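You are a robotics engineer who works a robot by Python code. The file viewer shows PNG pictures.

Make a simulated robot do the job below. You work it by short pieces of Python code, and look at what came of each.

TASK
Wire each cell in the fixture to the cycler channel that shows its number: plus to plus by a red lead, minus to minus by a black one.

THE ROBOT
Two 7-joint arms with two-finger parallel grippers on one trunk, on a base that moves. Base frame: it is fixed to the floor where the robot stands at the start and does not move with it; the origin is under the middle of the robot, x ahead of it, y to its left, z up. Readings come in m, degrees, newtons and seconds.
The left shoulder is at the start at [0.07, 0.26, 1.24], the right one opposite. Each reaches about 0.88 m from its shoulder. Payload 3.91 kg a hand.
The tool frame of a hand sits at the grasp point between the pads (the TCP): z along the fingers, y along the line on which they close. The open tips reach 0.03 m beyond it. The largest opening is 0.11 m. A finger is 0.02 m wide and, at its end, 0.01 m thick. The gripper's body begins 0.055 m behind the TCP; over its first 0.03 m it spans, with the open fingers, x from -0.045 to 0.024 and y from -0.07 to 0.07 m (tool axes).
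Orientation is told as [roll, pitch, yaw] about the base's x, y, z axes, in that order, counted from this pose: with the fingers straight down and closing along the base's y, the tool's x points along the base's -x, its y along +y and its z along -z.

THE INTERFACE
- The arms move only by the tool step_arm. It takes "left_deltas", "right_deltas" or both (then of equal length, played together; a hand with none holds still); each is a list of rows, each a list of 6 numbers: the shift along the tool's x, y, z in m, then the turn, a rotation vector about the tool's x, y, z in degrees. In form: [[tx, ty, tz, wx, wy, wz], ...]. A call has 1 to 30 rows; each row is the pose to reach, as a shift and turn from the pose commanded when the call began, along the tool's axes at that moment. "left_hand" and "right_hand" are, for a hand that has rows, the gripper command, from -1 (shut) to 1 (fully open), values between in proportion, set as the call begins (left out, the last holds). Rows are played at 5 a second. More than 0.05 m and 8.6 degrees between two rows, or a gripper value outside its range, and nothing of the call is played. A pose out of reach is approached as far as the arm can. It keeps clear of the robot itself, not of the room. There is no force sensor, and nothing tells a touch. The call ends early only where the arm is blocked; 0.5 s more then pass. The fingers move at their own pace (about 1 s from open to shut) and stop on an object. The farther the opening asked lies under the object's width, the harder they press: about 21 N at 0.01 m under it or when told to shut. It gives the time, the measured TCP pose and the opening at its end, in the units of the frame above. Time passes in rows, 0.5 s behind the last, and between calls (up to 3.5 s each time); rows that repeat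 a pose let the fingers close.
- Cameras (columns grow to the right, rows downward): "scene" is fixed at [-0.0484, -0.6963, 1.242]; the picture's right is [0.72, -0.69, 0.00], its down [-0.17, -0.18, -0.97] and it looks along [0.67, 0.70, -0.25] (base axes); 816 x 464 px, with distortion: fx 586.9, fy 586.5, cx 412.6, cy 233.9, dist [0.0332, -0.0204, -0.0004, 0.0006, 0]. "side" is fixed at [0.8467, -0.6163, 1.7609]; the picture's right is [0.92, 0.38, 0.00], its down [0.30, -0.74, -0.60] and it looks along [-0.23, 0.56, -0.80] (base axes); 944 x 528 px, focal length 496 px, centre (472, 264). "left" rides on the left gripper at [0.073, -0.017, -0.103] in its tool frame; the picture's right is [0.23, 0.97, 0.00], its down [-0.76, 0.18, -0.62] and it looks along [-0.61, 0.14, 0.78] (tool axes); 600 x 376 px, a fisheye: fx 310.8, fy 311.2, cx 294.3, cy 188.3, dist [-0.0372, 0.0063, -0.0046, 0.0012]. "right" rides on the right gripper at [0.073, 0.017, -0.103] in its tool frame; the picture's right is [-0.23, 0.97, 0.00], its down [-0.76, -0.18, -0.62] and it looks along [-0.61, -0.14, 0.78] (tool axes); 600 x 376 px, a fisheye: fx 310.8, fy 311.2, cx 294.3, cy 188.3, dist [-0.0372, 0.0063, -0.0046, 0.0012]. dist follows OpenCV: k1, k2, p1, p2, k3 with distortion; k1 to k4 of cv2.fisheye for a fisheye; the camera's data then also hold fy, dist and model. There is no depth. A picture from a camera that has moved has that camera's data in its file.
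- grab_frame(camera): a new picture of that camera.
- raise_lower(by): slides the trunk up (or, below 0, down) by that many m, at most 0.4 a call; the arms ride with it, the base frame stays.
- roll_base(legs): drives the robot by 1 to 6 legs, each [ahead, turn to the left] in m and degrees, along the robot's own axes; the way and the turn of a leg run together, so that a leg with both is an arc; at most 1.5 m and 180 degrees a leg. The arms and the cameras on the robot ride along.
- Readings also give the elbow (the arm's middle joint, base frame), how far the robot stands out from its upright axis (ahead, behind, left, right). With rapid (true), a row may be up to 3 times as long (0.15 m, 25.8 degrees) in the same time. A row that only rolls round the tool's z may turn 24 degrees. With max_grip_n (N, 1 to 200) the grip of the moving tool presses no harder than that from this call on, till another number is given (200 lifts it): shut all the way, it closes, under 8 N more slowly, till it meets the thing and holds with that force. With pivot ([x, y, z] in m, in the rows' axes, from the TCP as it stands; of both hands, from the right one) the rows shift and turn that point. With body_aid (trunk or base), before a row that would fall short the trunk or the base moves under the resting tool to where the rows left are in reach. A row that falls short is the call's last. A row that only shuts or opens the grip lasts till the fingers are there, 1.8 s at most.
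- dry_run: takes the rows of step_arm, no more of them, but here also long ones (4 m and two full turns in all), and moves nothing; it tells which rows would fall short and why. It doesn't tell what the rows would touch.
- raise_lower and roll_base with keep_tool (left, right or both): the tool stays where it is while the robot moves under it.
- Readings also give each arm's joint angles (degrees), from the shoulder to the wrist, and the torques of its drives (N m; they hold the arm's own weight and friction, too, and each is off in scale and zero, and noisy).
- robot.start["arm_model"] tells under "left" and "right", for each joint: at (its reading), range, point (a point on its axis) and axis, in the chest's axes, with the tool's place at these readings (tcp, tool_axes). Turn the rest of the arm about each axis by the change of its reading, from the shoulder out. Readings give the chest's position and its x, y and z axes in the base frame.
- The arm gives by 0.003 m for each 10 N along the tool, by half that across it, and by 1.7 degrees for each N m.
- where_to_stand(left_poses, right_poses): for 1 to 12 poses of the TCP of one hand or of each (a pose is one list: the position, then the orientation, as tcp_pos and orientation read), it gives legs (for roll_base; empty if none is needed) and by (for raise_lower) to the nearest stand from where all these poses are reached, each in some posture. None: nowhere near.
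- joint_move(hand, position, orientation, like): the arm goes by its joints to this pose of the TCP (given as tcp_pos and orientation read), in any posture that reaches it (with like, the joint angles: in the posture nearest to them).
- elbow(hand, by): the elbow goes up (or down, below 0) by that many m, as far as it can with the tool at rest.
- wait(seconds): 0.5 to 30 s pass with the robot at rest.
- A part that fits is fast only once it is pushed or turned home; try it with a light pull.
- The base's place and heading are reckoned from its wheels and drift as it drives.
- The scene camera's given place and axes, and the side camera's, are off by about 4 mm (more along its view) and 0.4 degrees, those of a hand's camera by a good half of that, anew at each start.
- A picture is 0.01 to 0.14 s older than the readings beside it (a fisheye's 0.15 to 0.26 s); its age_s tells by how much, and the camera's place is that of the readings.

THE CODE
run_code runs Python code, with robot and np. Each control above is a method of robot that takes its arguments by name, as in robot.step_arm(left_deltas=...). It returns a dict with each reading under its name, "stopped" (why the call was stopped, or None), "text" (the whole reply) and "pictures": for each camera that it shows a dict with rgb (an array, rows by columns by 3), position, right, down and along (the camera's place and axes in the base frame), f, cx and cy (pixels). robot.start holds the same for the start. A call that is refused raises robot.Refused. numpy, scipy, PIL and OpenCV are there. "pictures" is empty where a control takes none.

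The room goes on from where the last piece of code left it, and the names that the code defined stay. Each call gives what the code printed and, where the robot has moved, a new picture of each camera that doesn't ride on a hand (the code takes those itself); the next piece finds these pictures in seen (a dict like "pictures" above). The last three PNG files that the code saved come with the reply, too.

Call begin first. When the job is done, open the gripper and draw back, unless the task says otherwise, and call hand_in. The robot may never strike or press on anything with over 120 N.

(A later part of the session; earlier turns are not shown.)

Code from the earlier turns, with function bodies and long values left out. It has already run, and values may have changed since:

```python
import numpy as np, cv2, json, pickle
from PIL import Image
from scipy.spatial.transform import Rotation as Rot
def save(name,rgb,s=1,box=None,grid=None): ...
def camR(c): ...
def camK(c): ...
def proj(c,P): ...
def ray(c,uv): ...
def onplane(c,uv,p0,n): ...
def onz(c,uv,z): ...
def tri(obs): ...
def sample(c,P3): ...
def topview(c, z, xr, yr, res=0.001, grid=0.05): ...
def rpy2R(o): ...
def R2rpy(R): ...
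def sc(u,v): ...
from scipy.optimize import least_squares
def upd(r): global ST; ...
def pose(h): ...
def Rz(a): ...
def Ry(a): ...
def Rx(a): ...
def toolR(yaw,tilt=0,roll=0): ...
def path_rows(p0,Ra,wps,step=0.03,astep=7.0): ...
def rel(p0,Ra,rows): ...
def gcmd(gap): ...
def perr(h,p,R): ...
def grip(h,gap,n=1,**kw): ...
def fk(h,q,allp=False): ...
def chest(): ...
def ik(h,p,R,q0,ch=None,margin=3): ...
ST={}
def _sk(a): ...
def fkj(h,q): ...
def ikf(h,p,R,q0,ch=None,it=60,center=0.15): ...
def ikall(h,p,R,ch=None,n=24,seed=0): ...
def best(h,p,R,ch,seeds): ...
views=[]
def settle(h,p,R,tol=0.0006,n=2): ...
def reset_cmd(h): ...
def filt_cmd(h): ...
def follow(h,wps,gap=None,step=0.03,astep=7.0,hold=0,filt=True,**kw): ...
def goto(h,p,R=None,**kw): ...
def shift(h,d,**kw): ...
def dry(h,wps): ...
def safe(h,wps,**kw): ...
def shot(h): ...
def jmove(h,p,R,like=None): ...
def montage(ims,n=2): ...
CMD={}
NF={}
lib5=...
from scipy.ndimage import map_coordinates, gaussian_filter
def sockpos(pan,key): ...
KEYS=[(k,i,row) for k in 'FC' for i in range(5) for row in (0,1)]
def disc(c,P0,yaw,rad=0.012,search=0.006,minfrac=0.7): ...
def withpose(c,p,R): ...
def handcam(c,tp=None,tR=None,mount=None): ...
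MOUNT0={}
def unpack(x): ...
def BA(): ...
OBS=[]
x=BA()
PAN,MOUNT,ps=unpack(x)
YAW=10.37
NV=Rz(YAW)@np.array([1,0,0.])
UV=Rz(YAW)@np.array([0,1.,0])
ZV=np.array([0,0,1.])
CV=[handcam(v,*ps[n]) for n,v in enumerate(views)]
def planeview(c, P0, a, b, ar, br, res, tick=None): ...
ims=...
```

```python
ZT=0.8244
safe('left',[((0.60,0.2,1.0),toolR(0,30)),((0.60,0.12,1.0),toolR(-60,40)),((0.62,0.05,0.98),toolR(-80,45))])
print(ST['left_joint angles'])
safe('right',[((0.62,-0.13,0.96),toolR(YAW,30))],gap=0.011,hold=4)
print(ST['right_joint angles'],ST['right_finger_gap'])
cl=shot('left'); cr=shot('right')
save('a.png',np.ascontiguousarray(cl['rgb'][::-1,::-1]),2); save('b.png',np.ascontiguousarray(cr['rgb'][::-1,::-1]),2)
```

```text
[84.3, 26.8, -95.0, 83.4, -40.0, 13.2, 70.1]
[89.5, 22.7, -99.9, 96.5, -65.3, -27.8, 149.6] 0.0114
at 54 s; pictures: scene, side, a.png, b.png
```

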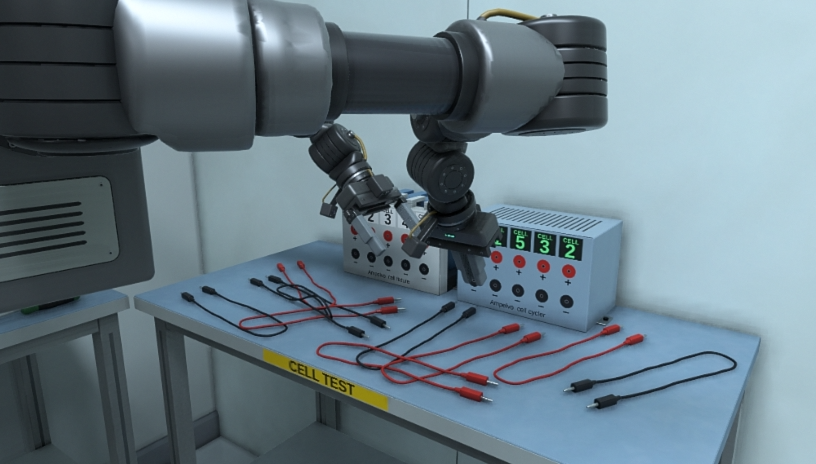

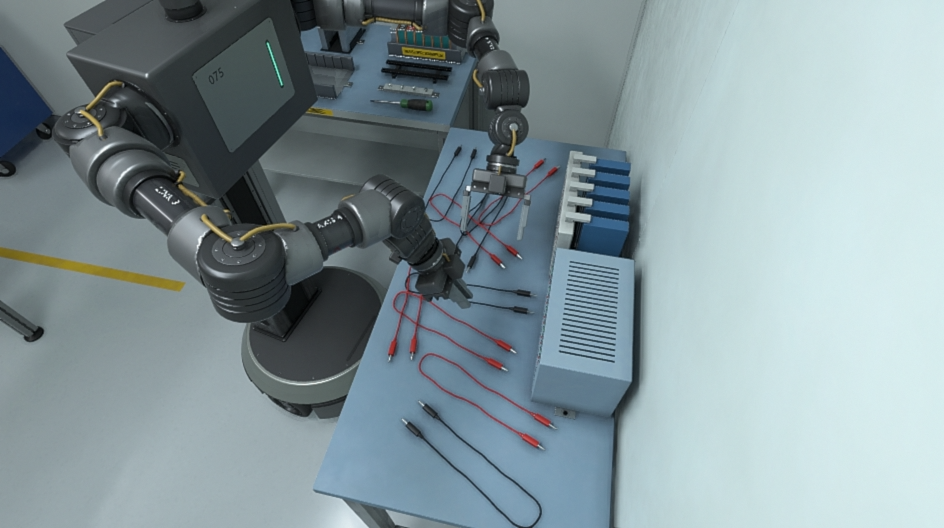

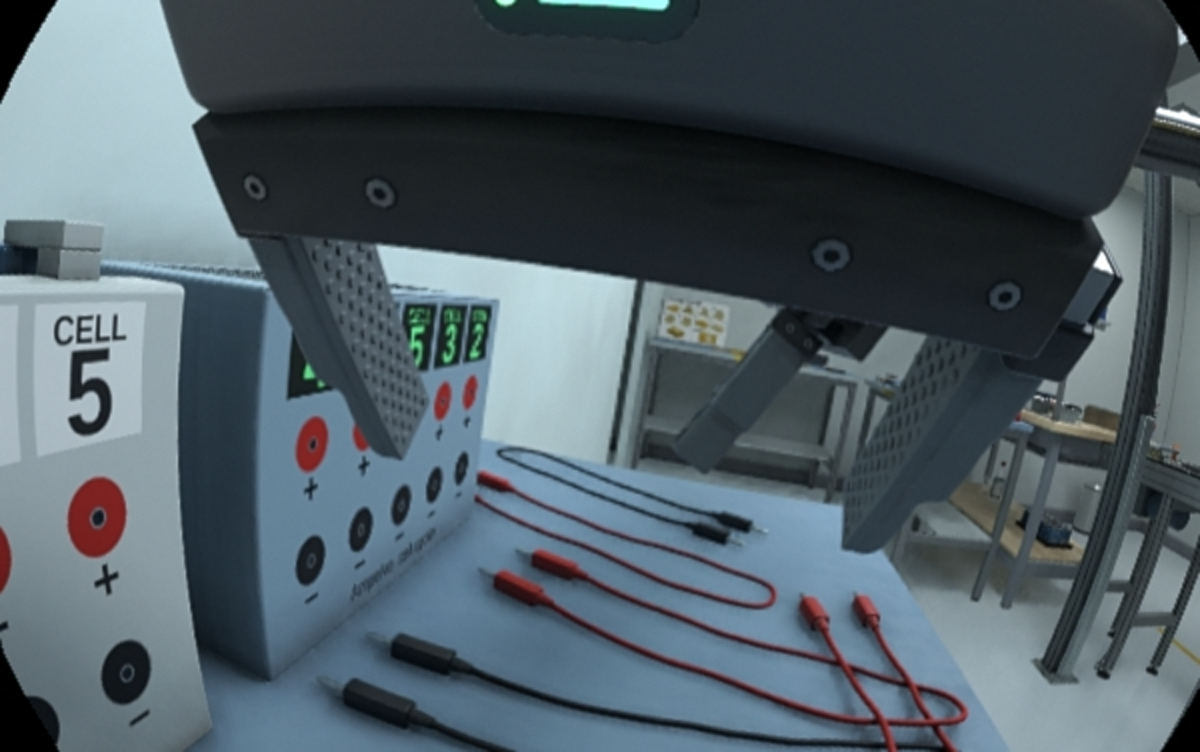

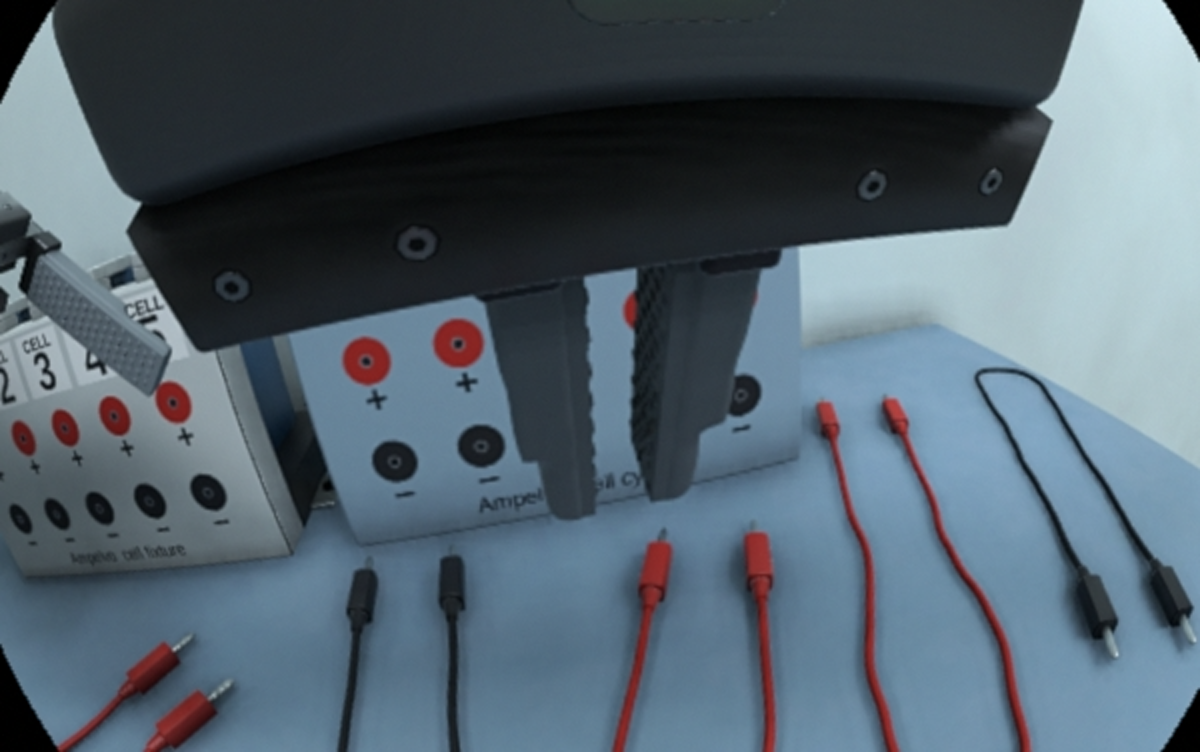

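```python
def locate(c,rad=0.0117,minfrac=0.8,search=0.004,verbose=False,keys=None,sp=0.0007,sr=0.1):
    # refine the tool pose of a hand picture against the sockets
    tp,tR=c.get('cp',c['tp']),c.get('cR',c['tR']); tp0,tR0=tp,tR; x=np.zeros(6); ob=[]
    for it in range(2):
        cc=handcam(c,tp,tR); ob=[]
        for k in (keys or KEYS):
            P=sockpos(PAN,k); dv=P-cc['position']
            if dv@NV/np.linalg.norm(dv)<0.25 or dv@cc['along']<0.03: continue
            d=disc(cc,P,YAW,rad=rad,search=search if it==0 else 0.002,minfrac=minfrac)
            if d and abs(d[1]-rad)<0.0004: ob.append((P,d[0],k))
        if not ob: break
        Ps=np.array([o[0] for o in ob]); uv=np.array([o[1] for o in ob])
        mk=lambda x:(tp0+x[:3],Rot.from_rotvec(x[3:]).as_matrix()@tR0)
        s=least_squares(lambda x:np.r_[((proj(handcam(c,*mk(x)),Ps)-uv)/0.1).ravel(),x[:3]/sp,x[3:]/np.radians(sr)],x,loss='soft_l1',f_scale=2,x_scale=0.001); x=s.x
        tp,tR=mk(x)
    cc=handcam(c,tp,tR); cc['nsock']=len(ob); cc['corr']=np.r_[x[:3]*1000,np.degrees(x[3:])]; cc['socks']=[o[2] for o in ob]
    cc['rms']=float(np.sqrt(np.mean(s.fun[:2*len(ob)]**2))*0.1) if ob else None
    if verbose: print('locate',c['hand'],len(ob),np.round(cc['corr'],2),cc['rms'])
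    return cc
CL=locate(cl,verbose=True); CR=locate(cr,verbose=True)
p,R=CR['ep'],CR['eR']
ims=[planeview(CL,p+R[:,1]*0.012,R[:,0],R[:,2],(-0.04,0.04),(-0.06,0.045),0.0002,0.01)]
for i,sg in ((1,1),(1,-1),(12,1),(12,-1)):
    c=CV[i]; p,R=c['ep'],c['eR']; ims.append(planeview(c,p+R[:,1]*0.055*sg,R[:,0],R[:,2],(-0.025,0.025),(-0.06,0.045),0.0002,0.01))
Image.fromarray(montage(ims,5)).save('a.png')
safe('left',[((0.60,0.12,1.06),toolR(-80,70))])
cl2=shot('left'); CL2=locate(cl2,verbose=True); p,R=CR['ep'],CR['eR']
Image.fromarray(planeview(CL2,p,-NV,-ZV,(-0.08,0.24),(-0.25,0.06),0.0004,0.02)).save('b.png')
```

```text
locate left 7 [ 2.04 -1.41  1.01 -0.15 -0.15  0.36] 0.04756250165506814
locate right 13 [ 0.11 -0.12 -1.17  0.07  0.16 -0.07] 0.03033650706817409
locate left 3 [ 3.33 -0.68  0.25  0.02 -0.07  0.28] 0.05317483816148882
at 55 s; pictures: scene, side, b.png
```

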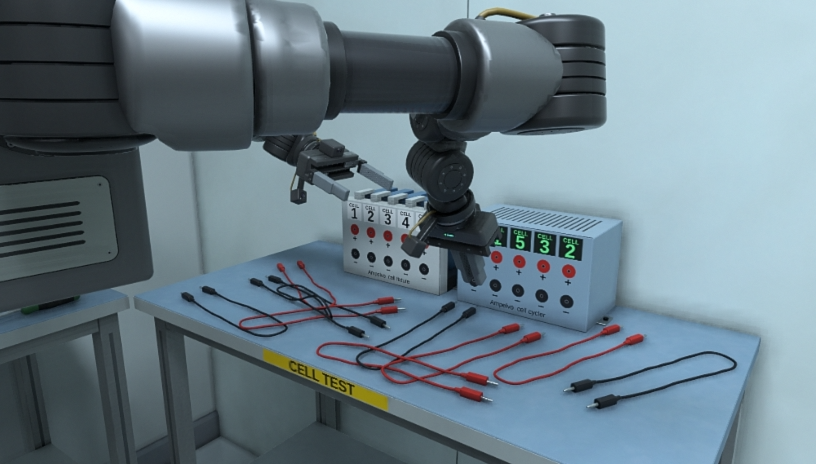

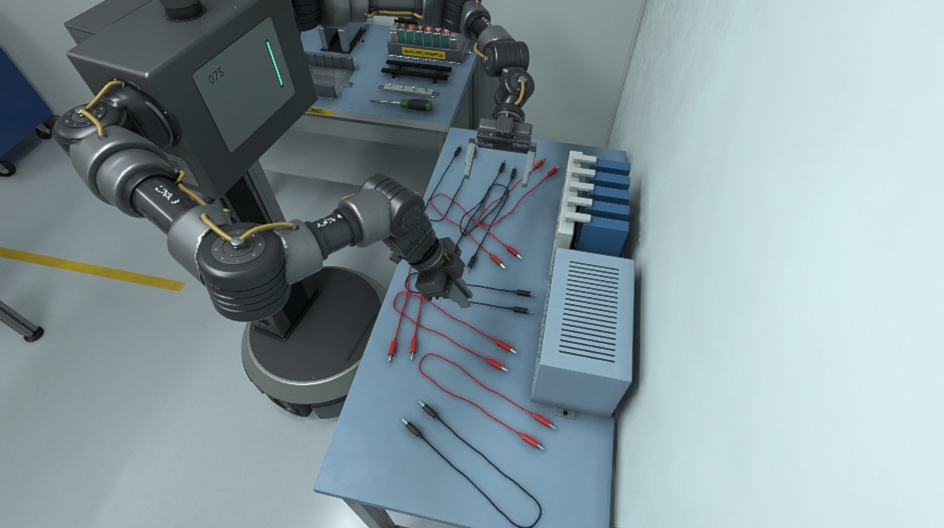

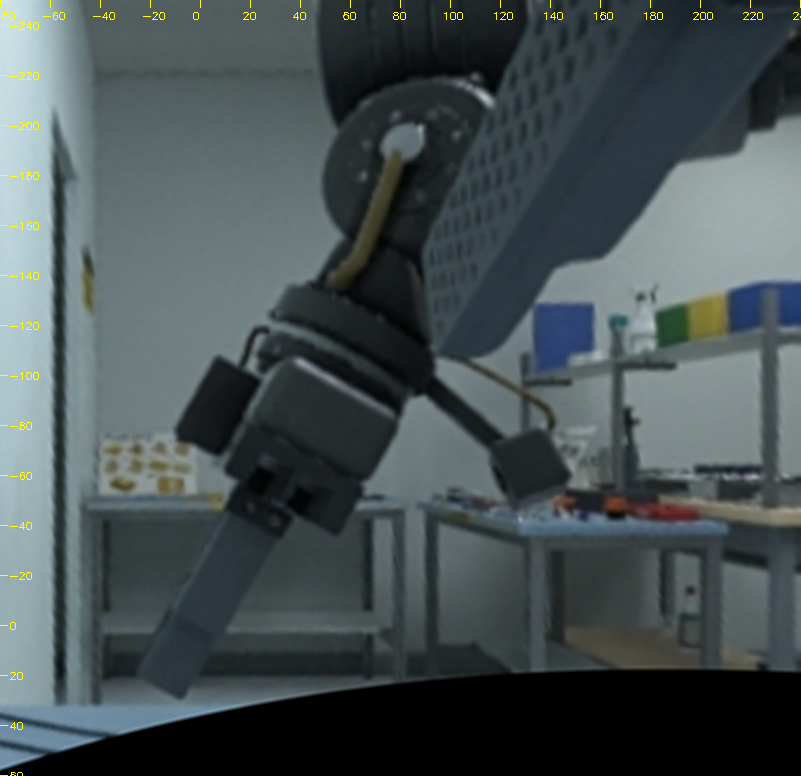

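View /workdir/runs/start0/a.png

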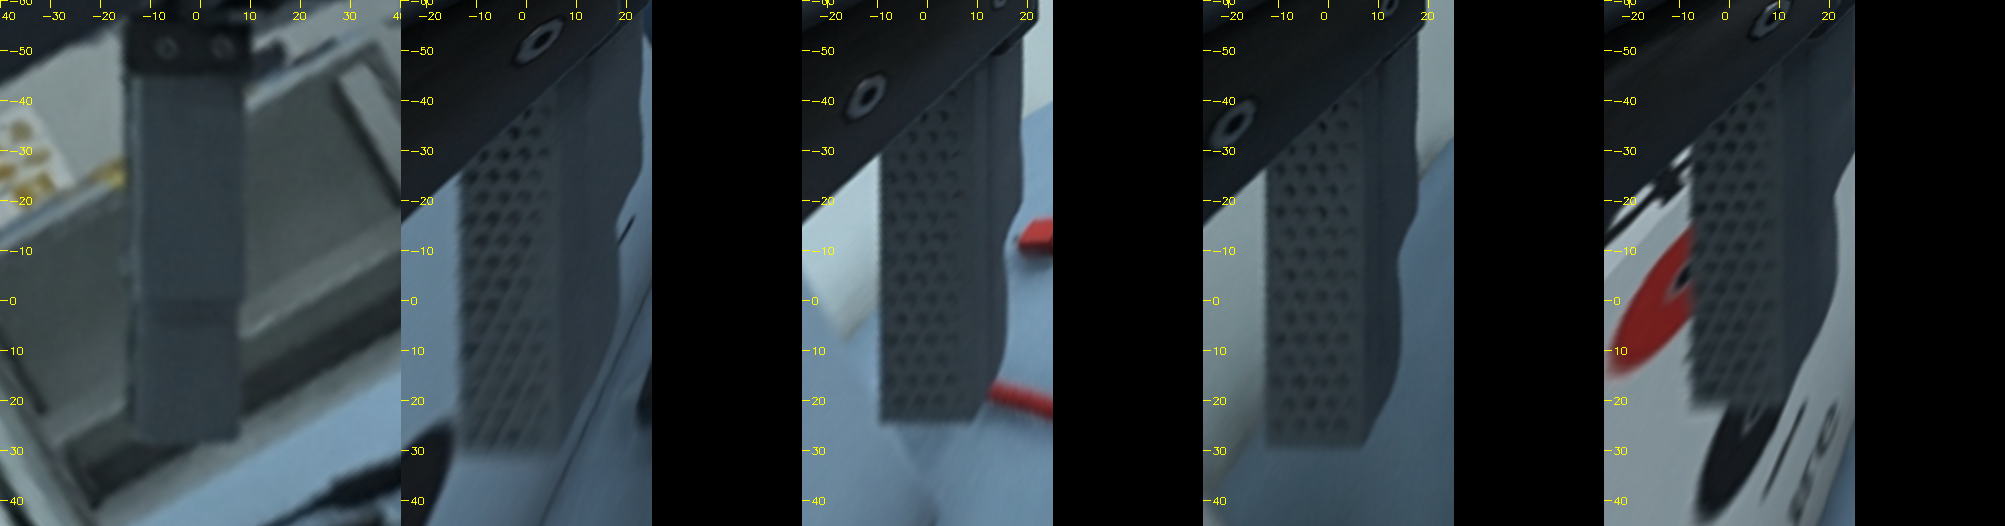

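```python
for v,cc in ((cl,CL),(cr,CR),(cl2,CL2)):
    views.append(v); n=len(views)-1
    for k in cc['socks']:
        d=disc(cc,sockpos(PAN,k),YAW,rad=0.0117,search=0.002,minfrac=0.8)
        if d: OBS.append((n,k,d[0]))
# finger-tip corners as seen in the own cameras (from the rectified views)
FO=[]
for h,i,sg,zt,xa,xb in (('right',1,1,31,-13,7),('right',1,-1,24.5,-9.5,9.5),('left',12,1,29.5,-12.5,7.5),('left',12,-1,21.5,-7.5,11)):
    c=CV[i]
    for s_,xx in ((-1,xa),(1,xb)):
        FO.append((h,i,sg,s_,proj(c,c['ep']+c['eR']@np.array([xx/1000,0.055*sg,zt/1000]))[0]))
def BA2():
    byv={n:([k for m,k,uv in OBS if m==n],np.array([uv for m,k,uv in OBS if m==n])) for n in range(len(views))}
    def res(x):
        pan,mo,ps=unpack(x); out=[]; SP={k:sockpos(pan,k) for k in KEYS}
        for n,v in enumerate(views):
            ks,uv=byv[n]
            if ks: out.append(((proj(handcam(v,*ps[n],mo),[SP[k] for k in ks])-uv)/0.08).ravel())
        for h,i,sg,s_,uv in FO:
            out.append((proj(handcam(views[i],np.zeros(3),np.eye(3),mo),[s_*x[-1],0.055*sg,x[-2]])[0]-uv)/0.4)
        for n,v in enumerate(views):
            out.append(x[24+6*n:27+6*n]/0.0008); out.append(x[27+6*n:30+6*n]/np.radians(0.08))
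        out.append(x[12:15]/0.003); out.append(x[18:21]/0.003); out.append(x[15:18]/0.006); out.append(x[21:24]/0.006)
        return np.concatenate(out)
    x0=np.r_[PAN['F'][:4],PAN['C'][:4],PAN['F'][4:],PAN['C'][4:],np.zeros(12+6*len(views)),0.027,0.01]
    s=least_squares(res,x0,loss='soft_l1',f_scale=2,x_scale='jac')
    n=2*len(OBS); print('rms px',np.sqrt(np.mean(s.fun[:n]**2))*0.08,'fingers',np.round(s.fun[n:n+16]*.4,1),s.x[-2:])
    cov=np.linalg.inv(s.jac.T@s.jac); print('sd',np.sqrt(np.diag(cov))[[0,1,2,12,13,14,-2]]*1000)
    return s.x
x=BA2(); PAN,MOUNT,ps=unpack(x); print(PAN); print('mount corr',x[12:24].reshape(4,3)*np.array([1000,57.3,1000,57.3])[:,None]); print([MOUNT[h][0] for h in MOUNT])
ZTIP=x[-2]; YAW=(PAN['F'][3]+PAN['C'][3])/2; NV=Rz(YAW)@np.array([1,0,0.]); UV=Rz(YAW)@np.array([0,1.,0]); ZT=PAN['F'][2]-0.048
pickle.dump((PAN,MOUNT,ZTIP,YAW,ZT),open('cal.pkl','wb'))
safe('left',[((0.58,0.18,1.02),toolR(-60,20)),((0.52,0.22,0.95),toolR(-45,-15))]); c1=handcam(shot('left'))
safe('right',[((0.50,-0.10,0.95),toolR(20,-15))],gap=0.11,hold=2); c2=handcam(shot('right'))
Image.fromarray(topview(c1,ZT+0.003,(0.35,0.70),(0.0,0.45),0.0004)).save('a.png')
Image.fromarray(topview(c2,ZT+0.003,(0.38,0.62),(-0.28,0.08),0.0004)).save('b.png')
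```

```text
rms px 0.03754089791920614 fingers [ 0.1  0.4  0.   0.4 -0.  -0.3 -0.1 -0.4  0.1 -0.1 -0.1  0.1 -0.   0.1 -0.1 -0.2] [0.0266 0.0097]
sd [0.4351 0.3566 0.516  0.1919 0.2309 0.6483 0.689 ]
{'F': array([ 0.7325,  0.1937,  0.8717, 10.268 ,  0.046 ,  0.055 ]), 'C': array([ 0.786 , -0.1016,  0.8716, 10.2595,  0.046 ,  0.0551])}
mount corr [[-0.6159  4.2114 -0.7842]
 [-0.0038 -0.1495  0.048 ]
 [-2.1002  0.4198 -0.3311]
 [-0.186  -0.2332 -0.0719]]
[array([ 0.0719, -0.0134, -0.1046]), array([ 0.0707,  0.0168, -0.1026])]
at 60 s; pictures: scene, side, a.png, b.png
```

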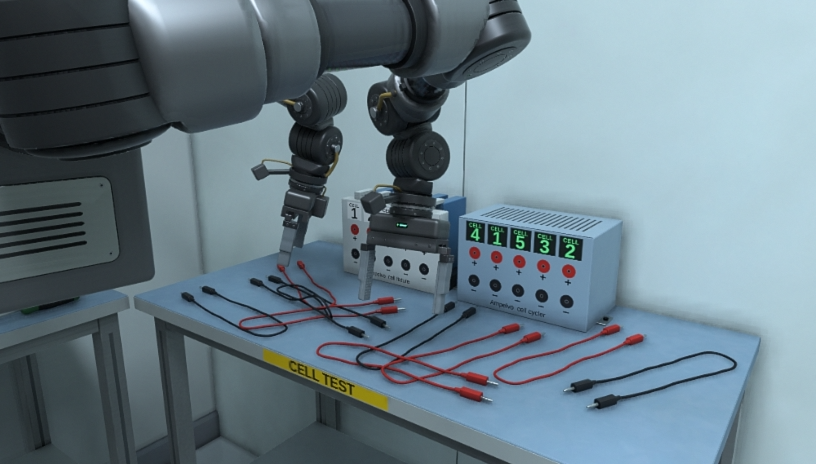

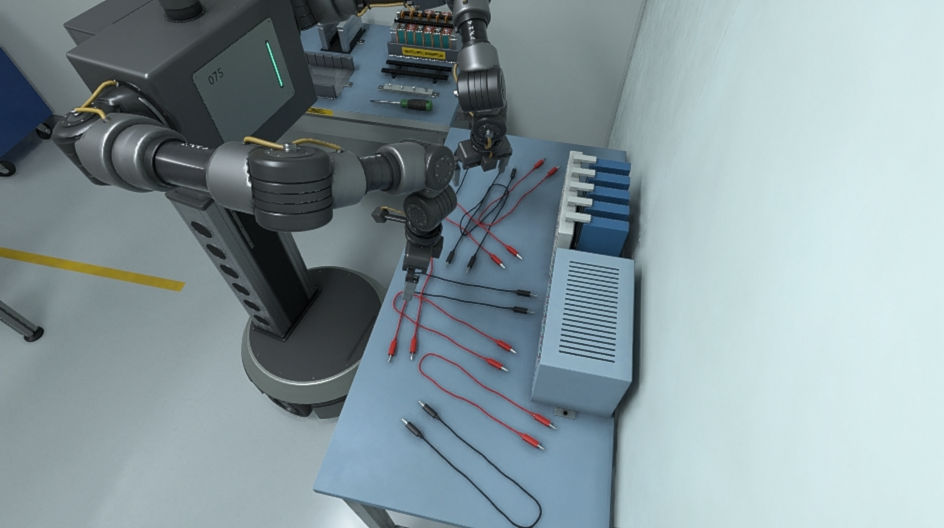

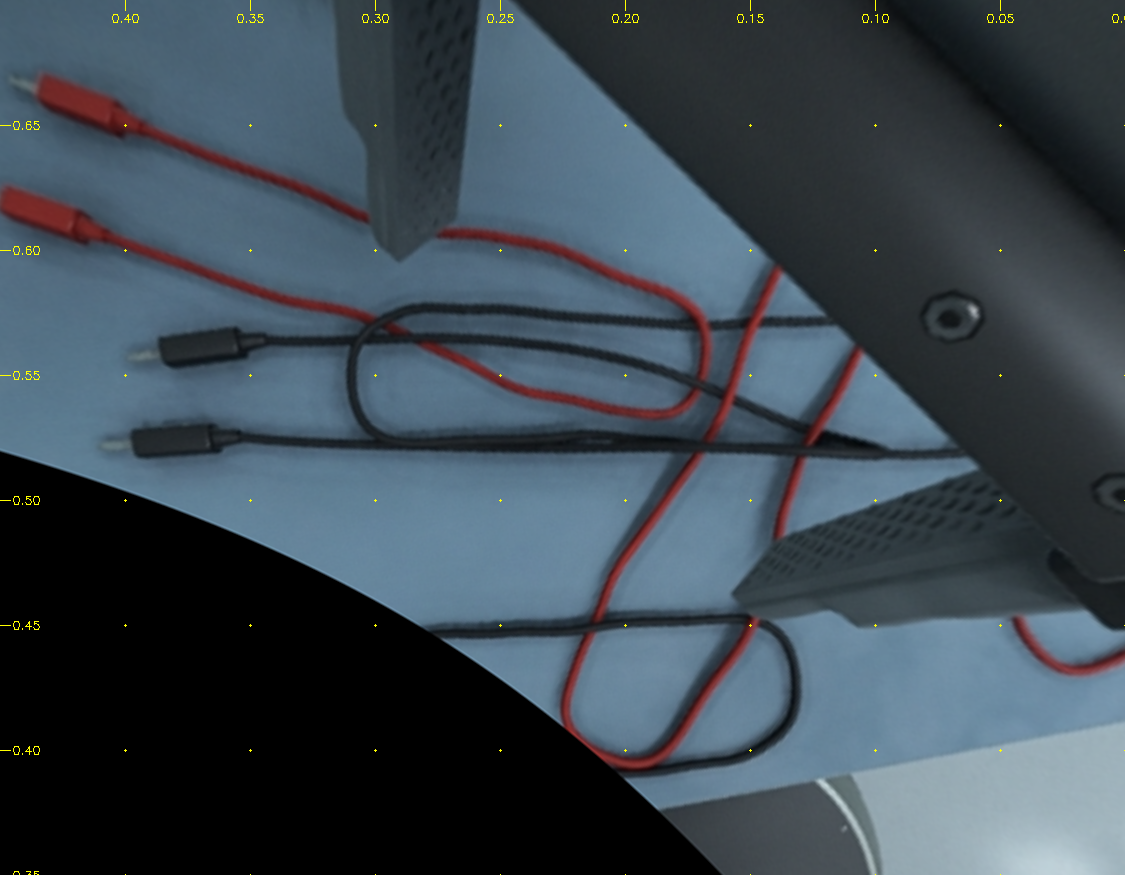

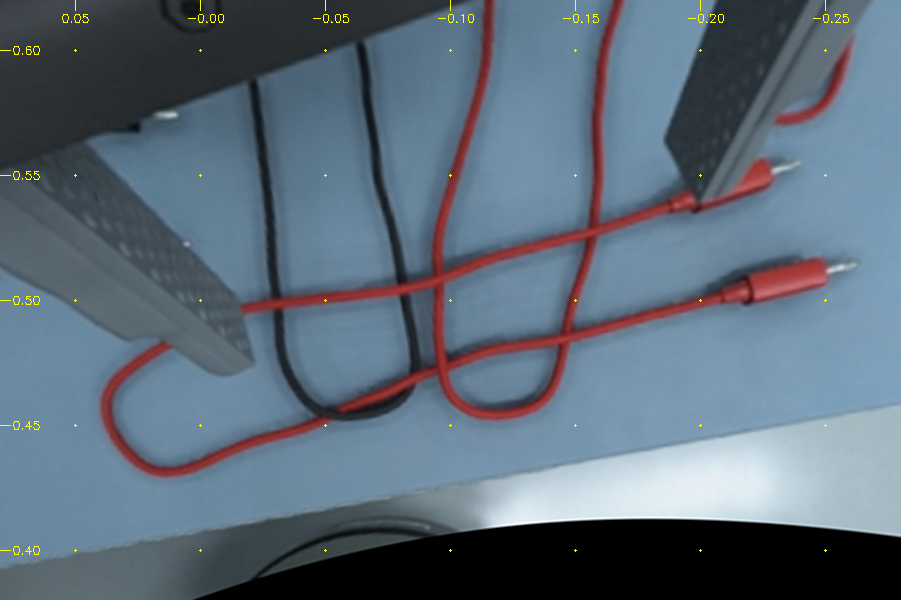

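```python
TILT=25.
def tcp_for(pc,yaw,tilt=TILT,clear=0.0008):
    # TCP pose for a plug whose body centre is pc and whose pin points to yaw
    t=np.radians(tilt); down=0.0097*np.sin(t)+ZTIP*np.cos(t); fwd=0.0097*np.cos(t)+ZTIP*np.sin(t)
    f=fwd+0.004-0.015 if tilt>5 else 0.0
    return np.array(pc)-Rz(yaw)@np.array([f,0,0])+ZV*(down+clear-0.00525),toolR(yaw,tilt)
seeds=[np.array([83,20,-100,70,-50,-20,125.]),np.array([50,5,-25,60,-40,-70,60.]),np.array([90,40,-110,80,-30,0,20.])]
def marg(h,p,R,ch): return int(best(h,p,R,ch,seeds)[0])
for h,stands in (('right',[(0,0,0),(0.07,0,15),(0.07,0,25),(0.07,0.0,35),(0.06,0.05,25),(0.05,0.1,20),(0.04,0.15,15),(0.04,0.2,10)]),('left',[(0,0,0),(0.07,0,-10),(0.07,0,-20),(0.07,0,-30),(0.08,-0.05,-20),(0.09,-0.1,-10),(0.1,-0.15,0)])):
  for bx,by,hd in stands:
    for z in (1.2,1.3):
        ch=(np.array([bx,by,z]),Rz(hd)); o=[]
        for k in [('F',0,0),('F',1,0),('F',2,0),('F',4,0),('C',0,0),('C',2,0),('C',4,0)]:
            o.append(marg(h,*tcp_for(sockpos(PAN,k)-NV*0.015,YAW),ch))
        print(h,bx,by,hd,z,o)
```

```text
right 0 0 0 1.2 [-99, -99, -99, -99, 13, 23, 29]
right 0 0 0 1.3 [-99, -99, -99, -99, 10, 20, 25]
right 0.07 0 15 1.2 [0, 6, 10, 14, 16, 20, 24]
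right 0.07 0 15 1.3 [-99, 7, 14, 21, 26, 28, 33]
right 0.07 0 25 1.2 [11, 14, 12, 8, 8, 19, 22]
right 0.07 0 25 1.3 [14, 19, 22, 24, 22, 28, 35]
right 0.07 0.0 35 1.2 [11, 8, 6, 3, 2, 17, 21]
right 0.07 0.0 35 1.3 [24, 23, 21, 19, 19, 29, 40]
right 0.06 0.05 25 1.2 [14, 12, 9, 7, 14, 21, 25]
right 0.06 0.05 25 1.3 [19, 23, 25, 23, 25, 32, 39]
right 0.05 0.1 20 1.2 [14, 12, 11, 11, 20, 24, 27]
right 0.05 0.1 20 1.3 [19, 22, 25, 25, 29, 35, 40]
right 0.04 0.15 15 1.2 [13, 14, 14, 18, 23, 26, 29]
right 0.04 0.15 15 1.3 [19, 22, 24, 27, 32, 37, 40]
right 0.04 0.2 10 1.2 [13, 15, 17, 21, 25, 28, 31]
right 0.04 0.2 10 1.3 [20, 22, 24, 28, 34, 38, 41]
left 0 0 0 1.2 [20, 18, 19, 18, 6, -99, -99]
left 0 0 0 1.3 [34, 31, 29, 22, -99, -99, -99]
left 0.07 0 -10 1.2 [8, 4, 4, 6, 12, 11, -99]
left 0.07 0 -10 1.3 [22, 20, 20, 22, 22, 12, -99]
left 0.07 0 -20 1.2 [5, 1, 1, 2, 6, 12, 13]
left 0.07 0 -20 1.3 [18, 18, 18, 18, 21, 23, 10]
left 0.07 0 -30 1.2 [6, -99, -99, -99, 1, 5, 14]
left 0.07 0 -30 1.3 [17, 17, 16, 15, 16, 20, 25]
left 0.08 -0.05 -20 1.2 [14, 6, 1, 1, 3, 8, 17]
left 0.08 -0.05 -20 1.3 [26, 19, 18, 17, 19, 23, 20]
left 0.09 -0.1 -10 1.2 [19, 16, 9, 4, 7, 11, 12]
left 0.09 -0.1 -10 1.3 [32, 28, 22, 20, 22, 23, 14]
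left 0.1 -0.15 0 1.2 [23, 21, 19, 10, 10, 13, 6]
left 0.1 -0.15 0 1.3 [34, 31, 27, 24, 24, 18, 7]
at 60 s; pictures: none, as the robot has not moved
```

```python
print(ST['left_joint angles'],ST['right_joint angles'])
safe('left',[((0.50,0.27,1.05),toolR(-30,15))]); safe('right',[((0.50,-0.22,1.05),toolR(30,15))])
r=upd(robot.raise_lower(by=0.06)); r=upd(robot.roll_base(legs=[[0.07,0],[0,5]])); print(r['text'])
reset_cmd('left'); reset_cmd('right')
safe('right',[((0.64,-0.12,1.0),toolR(YAW,30))],hold=1); cr=shot('right'); CR=locate(cr,verbose=True,sp=0.005,sr=0.5,search=0.007)
safe('left',[((0.60,0.2,1.0),toolR(0,30))],hold=1); cl=shot('left'); CL=locate(cl,verbose=True,sp=0.005,sr=0.5,search=0.007)
print(ST['left_joint angles'],ST['right_joint angles'])
```

```text
[102.6, 16.0, -123.3, 89.9, -74.3, 18.9, 114.8] [99.9, 5.1, -117.6, 84.9, -72.4, 25.2, 147.5]
t: 66.9
left_tcp_pos: [0.5464, 0.3126, 1.1101]
left_orientation: [-0.3, -14.9, -25.1]
left_finger_gap: 0.1098
left_joint angles: [115.2, 45.3, -113.8, 121.2, -65.5, 1.8, 134.8]
left_joint torques: [17.56, -3.97, 5.85, -3.32, 0.54, -0.15, -0.2]
left_elbow: [0.3564, 0.5359, 1.4166]
right_tcp_pos: [0.5891, -0.1773, 1.1078]
right_orientation: [0.1, -15.0, 35.0]
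right_finger_gap: 0.11
right_joint angles: [114.6, 37.9, -113.5, 121.5, -63.9, 0.4, 142.5]
right_joint torques: [24.71, -1.72, 3.81, -3.15, -0.02, 0.04, -0.19]
right_elbow: [0.4727, -0.4381, 1.4254]
trunk travel left (down, up): [-0.815, 0.125]
robot x, y, heading: [0.066, -0.0016, 5.0]
stands out: [0.55, 0.284, 0.585, 0.546]
chest position: [0.0719, -0.0017, 1.306]
chest axes: [[0.9962, 0.0875, -0.0026], [-0.0875, 0.9962, 0.0003], [0.0026, 0.0, 1.0]]
locate right 16 [ 0.44  1.17  1.16 -0.07  0.06 -0.08] 0.03177354327414244
locate left 15 [-0.91  0.92  1.95 -0.   -0.06  0.1 ] 0.03516029523368538
[87.9, 25.0, -102.7, 113.7, -74.2, -37.2, 171.7] [97.2, 24.7, -117.8, 112.6, -58.9, -32.6, 168.5]
at 71 s; pictures: scene, side
```

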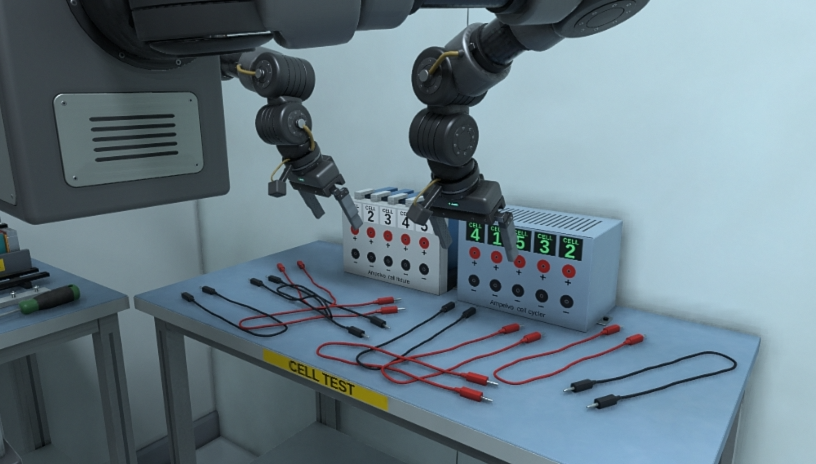

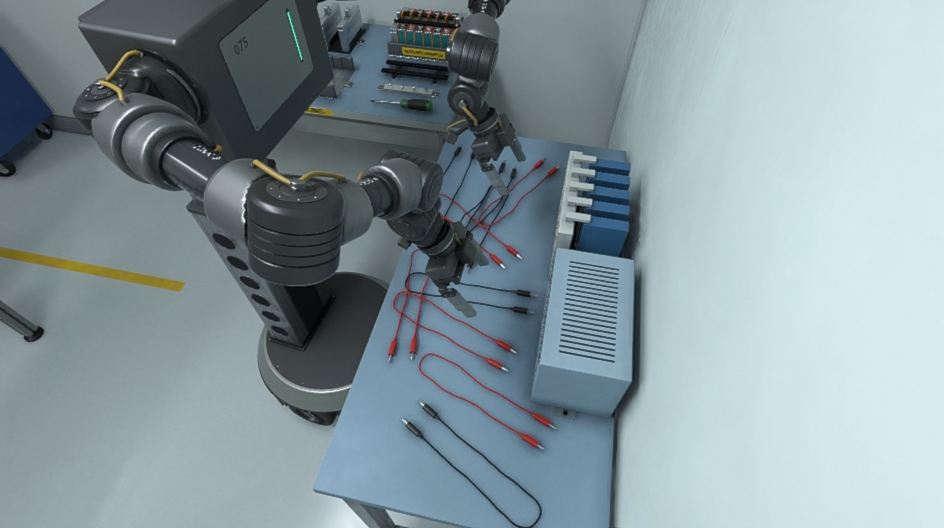

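```python
lib6 = r'''
from scipy.spatial import ConvexHull
DIM=np.array([0.015,0.00525,0.0008]); PINL=0.0165
_sph=np.array([[i,j,k] for i in(0,.5,1) for j in(0,.5,1) for k in(0,.5,1) if max(i,j,k)==1]); _sph/=np.linalg.norm(_sph,axis=1)[:,None]
_sg=np.array([[i,j,k] for i in(-1,1) for j in(-1,1) for k in(-1,1)])
_S=np.repeat(_sg,len(_sph),0); _N=_S*np.tile(_sph,(8,1))
def boxpts(S,N,dim): return S*(np.array([dim[0],dim[1],dim[1]])-dim[2])+N*dim[2]
def _ring(x,r): a=np.linspace(0,2*np.pi,16,endpoint=False); return np.c_[np.full(16,x),r*np.cos(a),r*np.sin(a)]
def pinpts(): return np.vstack([_ring(DIM[0],0.002),_ring(DIM[0]+PINL-0.002,0.002),_ring(DIM[0]+PINL,0.0008)])
def conepts(): return np.vstack([_ring(-DIM[0],0.0042),_ring(-DIM[0]-0.011,0.003),_ring(-DIM[0]-0.02,0.003)])
def feat(c,col):
    k='f_'+col
    if k not in c:
        g=c['rgb'].astype(np.float32)
        c[k]=-(g[...,1]+g[...,2])/2 if col=='k' else (0.5*g[...,0]-(g[...,1]+g[...,2])/2)
    return c[k]
def inpoly(uv,poly,m=0): 
    poly=cv2.convexHull(poly.astype(np.float32)); return np.array([cv2.pointPolygonTest(poly,(float(a),float(b)),True)>-m for a,b in uv])
def fingerpolys(c,gap=None):
    gap=c['gap'] if gap is None else gap; out=[]
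    for s in(-1,1):
        P=np.array([[x,s*(gap/2+t),z] for x in(-.0097,.0097) for t in(0,.009) for z in(ZTIP,0.005,-0.02,-0.05)]); out.append(proj(c,c['ep']+P@c['eR'].T))
    return out
def silh(c,p,R,dim,sp=1.0):
    uv=proj(c,p+boxpts(_S,_N,dim)@R.T); hv=ConvexHull(uv).vertices
    seg=np.roll(uv[hv],-1,0)-uv[hv]; L=np.linalg.norm(seg,axis=1); cum=np.r_[0,np.cumsum(L)]
    s=np.arange(0,cum[-1],sp); i=np.searchsorted(cum,s,'right')-1; t=((s-cum[i])/L[i])[:,None]; a,b=hv[i],hv[(i+1)%len(hv)]
    n=np.c_[seg[i,1],-seg[i,0]]/L[i][:,None]
    return _S[a]*(1-t)+_S[b]*t,_N[a]*(1-t)+_N[b]*t,n
def edges(c,p,R,col,dim,sr,fing=True,thr=3):
    S,N,n=silh(c,p,R,dim); uv=proj(c,p+boxpts(S,N,dim)@R.T); H,W=c['rgb'].shape[:2]
    ok=~inpoly(uv,proj(c,p+conepts()@R.T),1.0)&(uv[:,0]>3)&(uv[:,0]<W-4)&(uv[:,1]>3)&(uv[:,1]<H-4)
    if (c['position']-p)@R[:,0]>DIM[0]: ok&=~inpoly(uv,proj(c,p+pinpts()@R.T),1.0)
    if fing and 'gap' in c:
        for po in fingerpolys(c): ok&=~inpoly(uv,po,1.0)
    t=np.arange(-sr-1,sr+1.01,0.1); q=uv[:,None,:]+n[:,None,:]*t[None,:,None]
    v=map_coordinates(feat(c,col),[q[...,1],q[...,0]],order=1,mode='nearest'); d=-gaussian_filter(v,(0,5),order=(0,1),mode='nearest')*10
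    d=d[:,10:-10]; t=t[10:-10]; j=(d*np.exp(-0.5*(t/(1.5*sr))**2)).argmax(1); s=d[np.arange(len(j)),j]; ok&=(s>thr)&(j>0)&(j<len(t)-1)
    return S[ok],N[ok],n[ok],(uv+n*t[j][:,None])[ok]
def plugfit(cs,p,R,col,sig,srs=(5,3,2,1.5),fitdim=False,fing=True):
    # sig: prior sd in the plug's axes (x,y,z m; roll,pitch,yaw deg)
    sig=np.array(sig,float)*np.r_[1,1,1,[np.pi/180]*3]; x=np.zeros(9 if fitdim else 6)
    mk=lambda x:(p+R@x[:3],R@Rot.from_rotvec(x[3:6]).as_matrix(),DIM+x[6:] if fitdim else DIM)
    for sr in srs:
        a,B,dm=mk(x); E=[edges(c,a,B,col,dm,sr,fing) for c in cs]
        def f(x):
            a,B,dm=mk(x)
            r=np.concatenate([((proj(c,a+boxpts(S,N,dm)@B.T)-uv)*n).sum(1) if len(S) else [] for c,(S,N,n,uv) in zip(cs,E)])
            s=0.3 if sr<2.5 else 1.0; r=np.sign(r)*np.sqrt(np.log1p((r/s)**2))
            return np.r_[r*0.7,x[:6]/sig,x[6:]/0.002]
        s=least_squares(f,x,x_scale=0.001); x=s.x
    a,B,dm=mk(x); r=np.concatenate([((proj(c,a+boxpts(S,N,dm)@B.T)-uv)*n).sum(1) if len(S) else [] for c,(S,N,n,uv) in zip(cs,E)])
    return a,B,dict(n=len(r),med=round(float(np.median(np.abs(r))),2) if len(r) else None,d=np.round(np.r_[x[:3]*1000,np.degrees(x[3:6])],2),dim=dm)
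def overlay(c,p,R,s=6,half=45,flip=True,extra=None,draw=True,center=None,gain=1.0):
    ce=proj(c,p if center is None else center)[0]; x0,y0=int(ce[0]-half),int(ce[1]-half)
    M=np.array([[s,0,-x0*s+(s-1)/2],[0,s,-y0*s+(s-1)/2]],float); im=cv2.warpAffine(c['rgb'],M,(2*half*s,2*half*s),flags=cv2.INTER_CUBIC)
    if gain!=1: im=(255*(im/255.)**(1/gain)).astype(np.uint8)
    T=lambda uv:np.round((uv@M[:,:2].T+M[:,2])*16).astype(np.int32)
    if draw:
        for P in (boxpts(_S,_N,DIM),pinpts()):
            uv=proj(c,p+P@R.T); cv2.polylines(im,[T(uv[ConvexHull(uv).vertices])],True,(0,255,0),1,cv2.LINE_AA,4)
        for P in (extra or []): cv2.circle(im,tuple(map(int,T(proj(c,P))[0])),40,(255,255,0),1,cv2.LINE_AA,4)
    return np.ascontiguousarray(im[::-1,::-1]) if flip else im
def yawof(R): return float(np.degrees(np.arctan2(R[1,0],R[0,0])))
'''
open('lib6.py','w').write(lib6); exec(lib6)
CV=[handcam(v,*ps[n]) for n,v in enumerate(views)]
for c in CV: c.setdefault('gap',0.11)
ims=[]
for (px,py,yw,col,ids) in ((0.7235,-0.1365,-10,'r',(1,2,3,6,9,10,18)),(0.7205,-0.1835,-7,'r',(1,2,3,6,9,10,18)),(0.718,0.006,9,'k',(1,2,3,7,9,15,18)),(0.726,-0.039,8,'k',(1,7,8,15,18))):
    a,B,inf=plugfit([CV[i] for i in ids],np.array([px,py,ZT+0.005]),Rz(yw),col,[.01,.01,.005,3,3,10],fitdim=True); print(a,yawof(B),a[2]-ZT,inf)
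    ims+=[overlay(CV[i],a,B,s=4,half=35) for i in ids[:5]]
Image.fromarray(montage(ims,5)).save('a.png')
```

```text
[ 0.7215 -0.1361  0.8279] -11.931473431082539 0.004180578209094232 {'n': 584, 'med': 0.1, 'd': array([-2.05, -0.  , -0.82,  4.45, -0.19, -1.93]), 'dim': array([0.0162, 0.0056, 0.0028])}
[ 0.7184 -0.1823  0.8279] -8.385364133196415 0.004152901478775228 {'n': 580, 'med': 0.11, 'd': array([-2.27,  0.9 , -0.85,  1.87,  0.  , -1.39]), 'dim': array([0.0164, 0.0057, 0.0031])}
[0.7162 0.0046 0.8278] 10.26587637948102 0.004081040152512316 {'n': 532, 'med': 0.1, 'd': array([-2.02, -1.06, -0.92, -2.02, -0.14,  1.26]), 'dim': array([0.016 , 0.0056, 0.0025])}
[ 0.724  -0.0406  0.8279] 10.259052151425498 0.004168979630644887 {'n': 366, 'med': 0.1, 'd': array([-2.23, -1.28, -0.83,  0.51, -0.12,  2.26]), 'dim': array([0.0163, 0.0056, 0.0028])}
at 71 s; pictures: a.png
```

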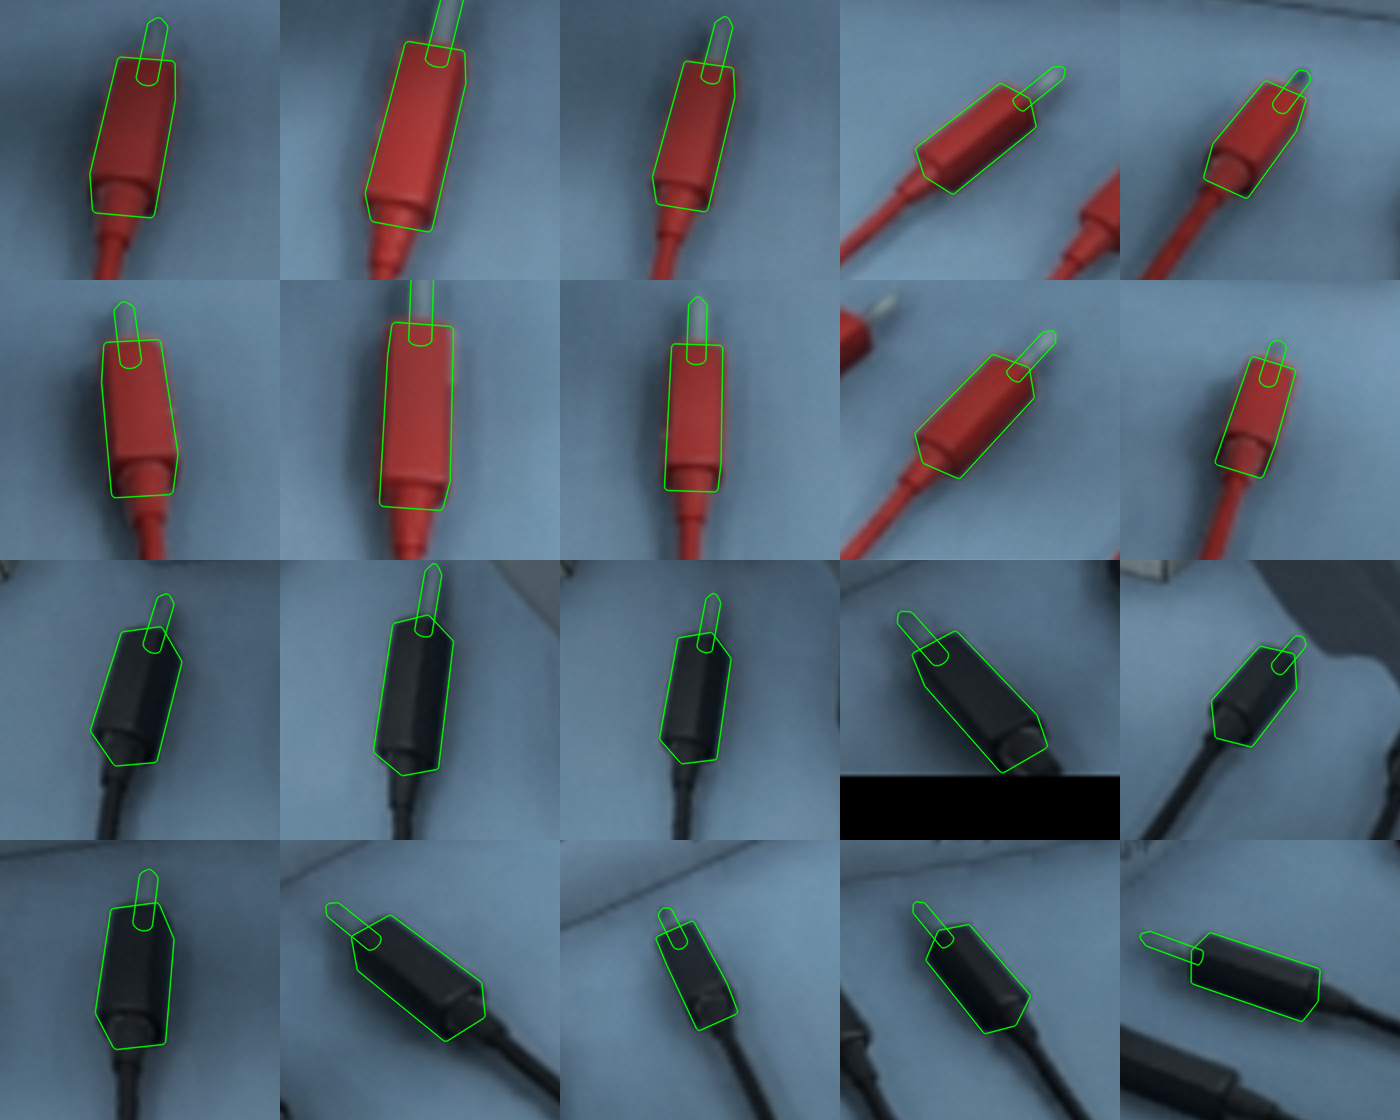

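```python
def boxpts(S,N,dim):
    r=np.array([dim[3],dim[2],dim[2]]); return S*(np.array([dim[0],dim[1],dim[1]])-r)+N*r
DIM=np.array([0.016,0.0055,0.002,0.002]); PINL=0.016
src=lib6[lib6.index('def plugfit'):lib6.index('def overlay')].replace('np.zeros(9 if','np.zeros(10 if'); exec(src)
for (px,py,yw,col,ids) in ((0.7215,-0.1361,-12,'r',(1,2,3,6,9,10,18)),(0.7184,-0.1823,-8.4,'r',(1,2,3,6,9,10,18)),(0.7162,0.0046,10.3,'k',(1,2,3,7,9,15,18)),(0.724,-0.0406,10.3,'k',(1,7,8,15,18))):
    a,B,inf=plugfit([CV[i] for i in ids],np.array([px,py,0.8279]),Rz(yw),col,[.01,.01,.005,3,3,10],fitdim=True,srs=(2,1.5,1.5)); print(a,yawof(B),inf)
ZP=0.8279; ZT=0.8226
def tcp_for(pc,yaw,tilt=TILT,clear=0.0008,f=None):
    t=np.radians(tilt); down=0.0097*np.sin(abs(t))+ZTIP*np.cos(t); fwd=0.0097*np.cos(t)+ZTIP*np.sin(t)
    if f is None: f=fwd+0.004-0.016 if tilt>5 else 0.0
    return np.array(pc)-Rz(yaw)@np.array([f,0,0])+ZV*(down+clear-(ZP-ZT)),toolR(yaw,tilt)
print(tcp_for([0,0,0],0))
CMD['right']=(CR['ep'],CR['eR']); CMD['left']=(CL['ep'],CL['eR']); NF['left']=NF['right']=10
p,R=tcp_for([0.7184,-0.1823,ZP],-8.4)
print(dry('right',[(p+ZV*0.04,R),(p,R)]))
for q,m,el in ikall('right',p,R): print(np.round(q),round(m),np.round(el,2))
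```

```text
[ 0.7216 -0.1362  0.8279] -11.767189765266425 {'n': 584, 'med': 0.1, 'd': array([ 0.06, -0.04,  0.03,  4.13,  0.15,  0.23]), 'dim': array([0.0157, 0.0057, 0.003 , 0.0016])}
[ 0.7184 -0.1823  0.8279] -8.445715658603305 {'n': 581, 'med': 0.12, 'd': array([ 0.04, -0.04, -0.01,  2.15,  0.11, -0.05]), 'dim': array([0.016 , 0.0057, 0.0032, 0.002 ])}
[0.7161 0.0046 0.8278] 10.281676457379145 {'n': 535, 'med': 0.1, 'd': array([-0.06,  0.04, -0.09, -2.53, -0.14, -0.02]), 'dim': array([0.0159, 0.0058, 0.0032, 0.0021])}
[ 0.724  -0.0406  0.8279] 10.302478202012752 {'n': 367, 'med': 0.1, 'd': array([ 0.03,  0.01, -0.  ,  0.3 , -0.07,  0.  ]), 'dim': array([0.0156, 0.0057, 0.003 , 0.0013])}
(array([-0.008 ,  0.    ,  0.0237]), array([[-0.9063,  0.    ,  0.4226],
       [ 0.    ,  1.    ,  0.    ],
       [-0.4226,  0.    , -0.9063]]))
every row is in reach
[ 25.   9. -15.  82. -19. -81.  47.] 32 [ 0.35 -0.29  0.99]
[ 32.  15. -23.  77. -52. -75.  85.] 32 [ 0.39 -0.32  1.02]
[ 23.   5. -16.  83.   8. -82.  20.] 28 [ 0.34 -0.26  0.98]
[ 24.  -2. -14.  80.  40. -79. -13.] 21 [ 0.34 -0.22  0.98]
at 71 s; pictures: scene, side
```

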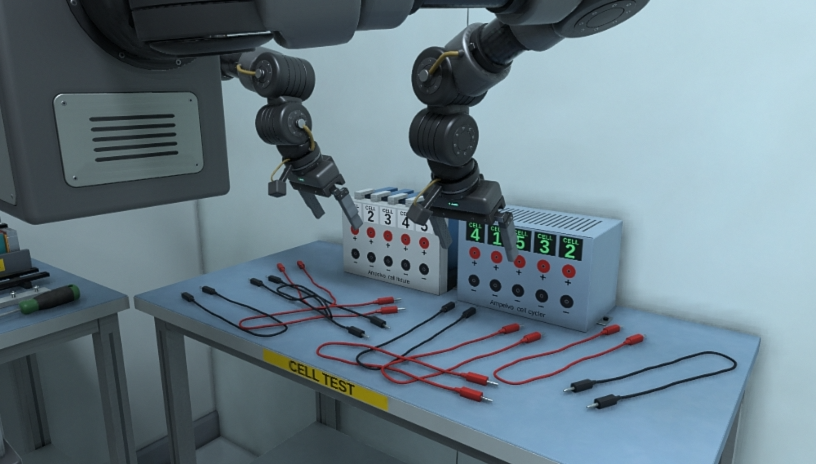

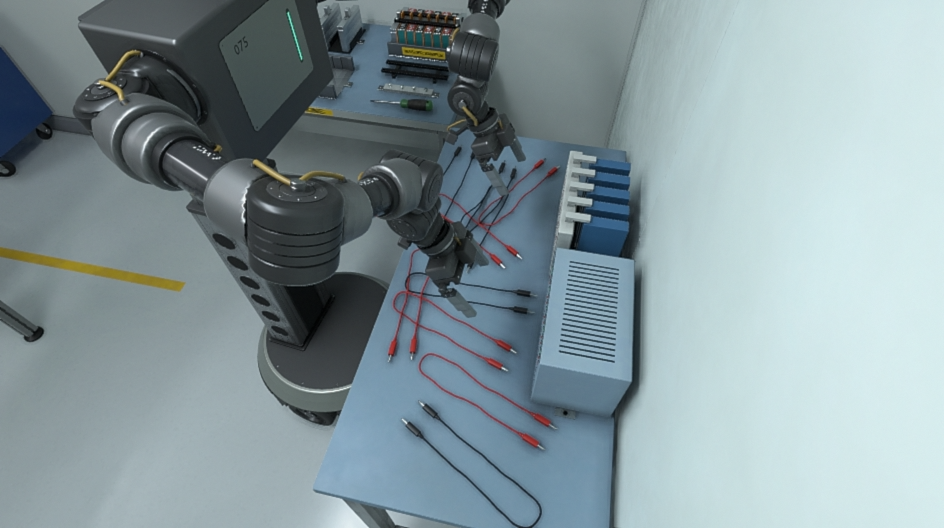

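```python
DIM=np.array([0.0158,0.0057,0.003,0.0016]); PINL=0.0162
def look(h,upd_cmd=True,verbose=True,**kw):
    c=locate(shot(h),verbose=verbose,**kw)
    if upd_cmd and c['nsock']>=3 and c['rms']<0.12: CMD[h]=(c['ep'],c['eR']); NF[h]=max(NF[h],6)
    return c
def Q(h): return np.round(ST[h+'_joint angles']).astype(int).tolist(),np.round(ST[h+'_elbow'],2).tolist()
safe('right',[((0.66,-0.17,0.95),toolR(5,25))],gap=0.032)
r=upd(robot.elbow(hand='right',by=-0.2)); print(Q('right'),perr('right',*CMD['right']))
p,R=tcp_for([0.7184,-0.1823,ZP],-8.4)
safe('right',[(p+ZV*0.03,R)],hold=1); print(Q('right'))
c=look('right')
a,B,inf=plugfit([c],np.array([0.7184,-0.1823,ZP]),Rz(-8.4),'r',[.005,.005,.0003,1,.3,5]); print(a,yawof(B),inf)
Image.fromarray(np.hstack([overlay(c,a,B,s=4,half=94),cv2.resize(c['rgb'][::-1,::-1],None,fx=2,fy=2)])).save('a.png')
```

```text
([65, 33, -74, 100, -81, -42, 147], [0.48, -0.41, 1.18]) (array([ 0.28, -0.45, -2.37]), array([ 0.03, -0.17,  0.09]))
([62, 28, -78, 80, -66, -44, 141], [0.49, -0.38, 1.16])
locate right 4 [ 1.   -1.22  0.06 -0.2  -0.02  0.03] 0.04982047944920806
[ 0.7185 -0.1828  0.8276] -9.220263230660587 {'n': 124, 'med': 0.2, 'd': array([ 0.17, -0.47, -0.27, -2.14,  0.  , -0.82]), 'dim': array([0.0158, 0.0057, 0.003 , 0.0016])}
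at 75 s; pictures: scene, side, a.png
```

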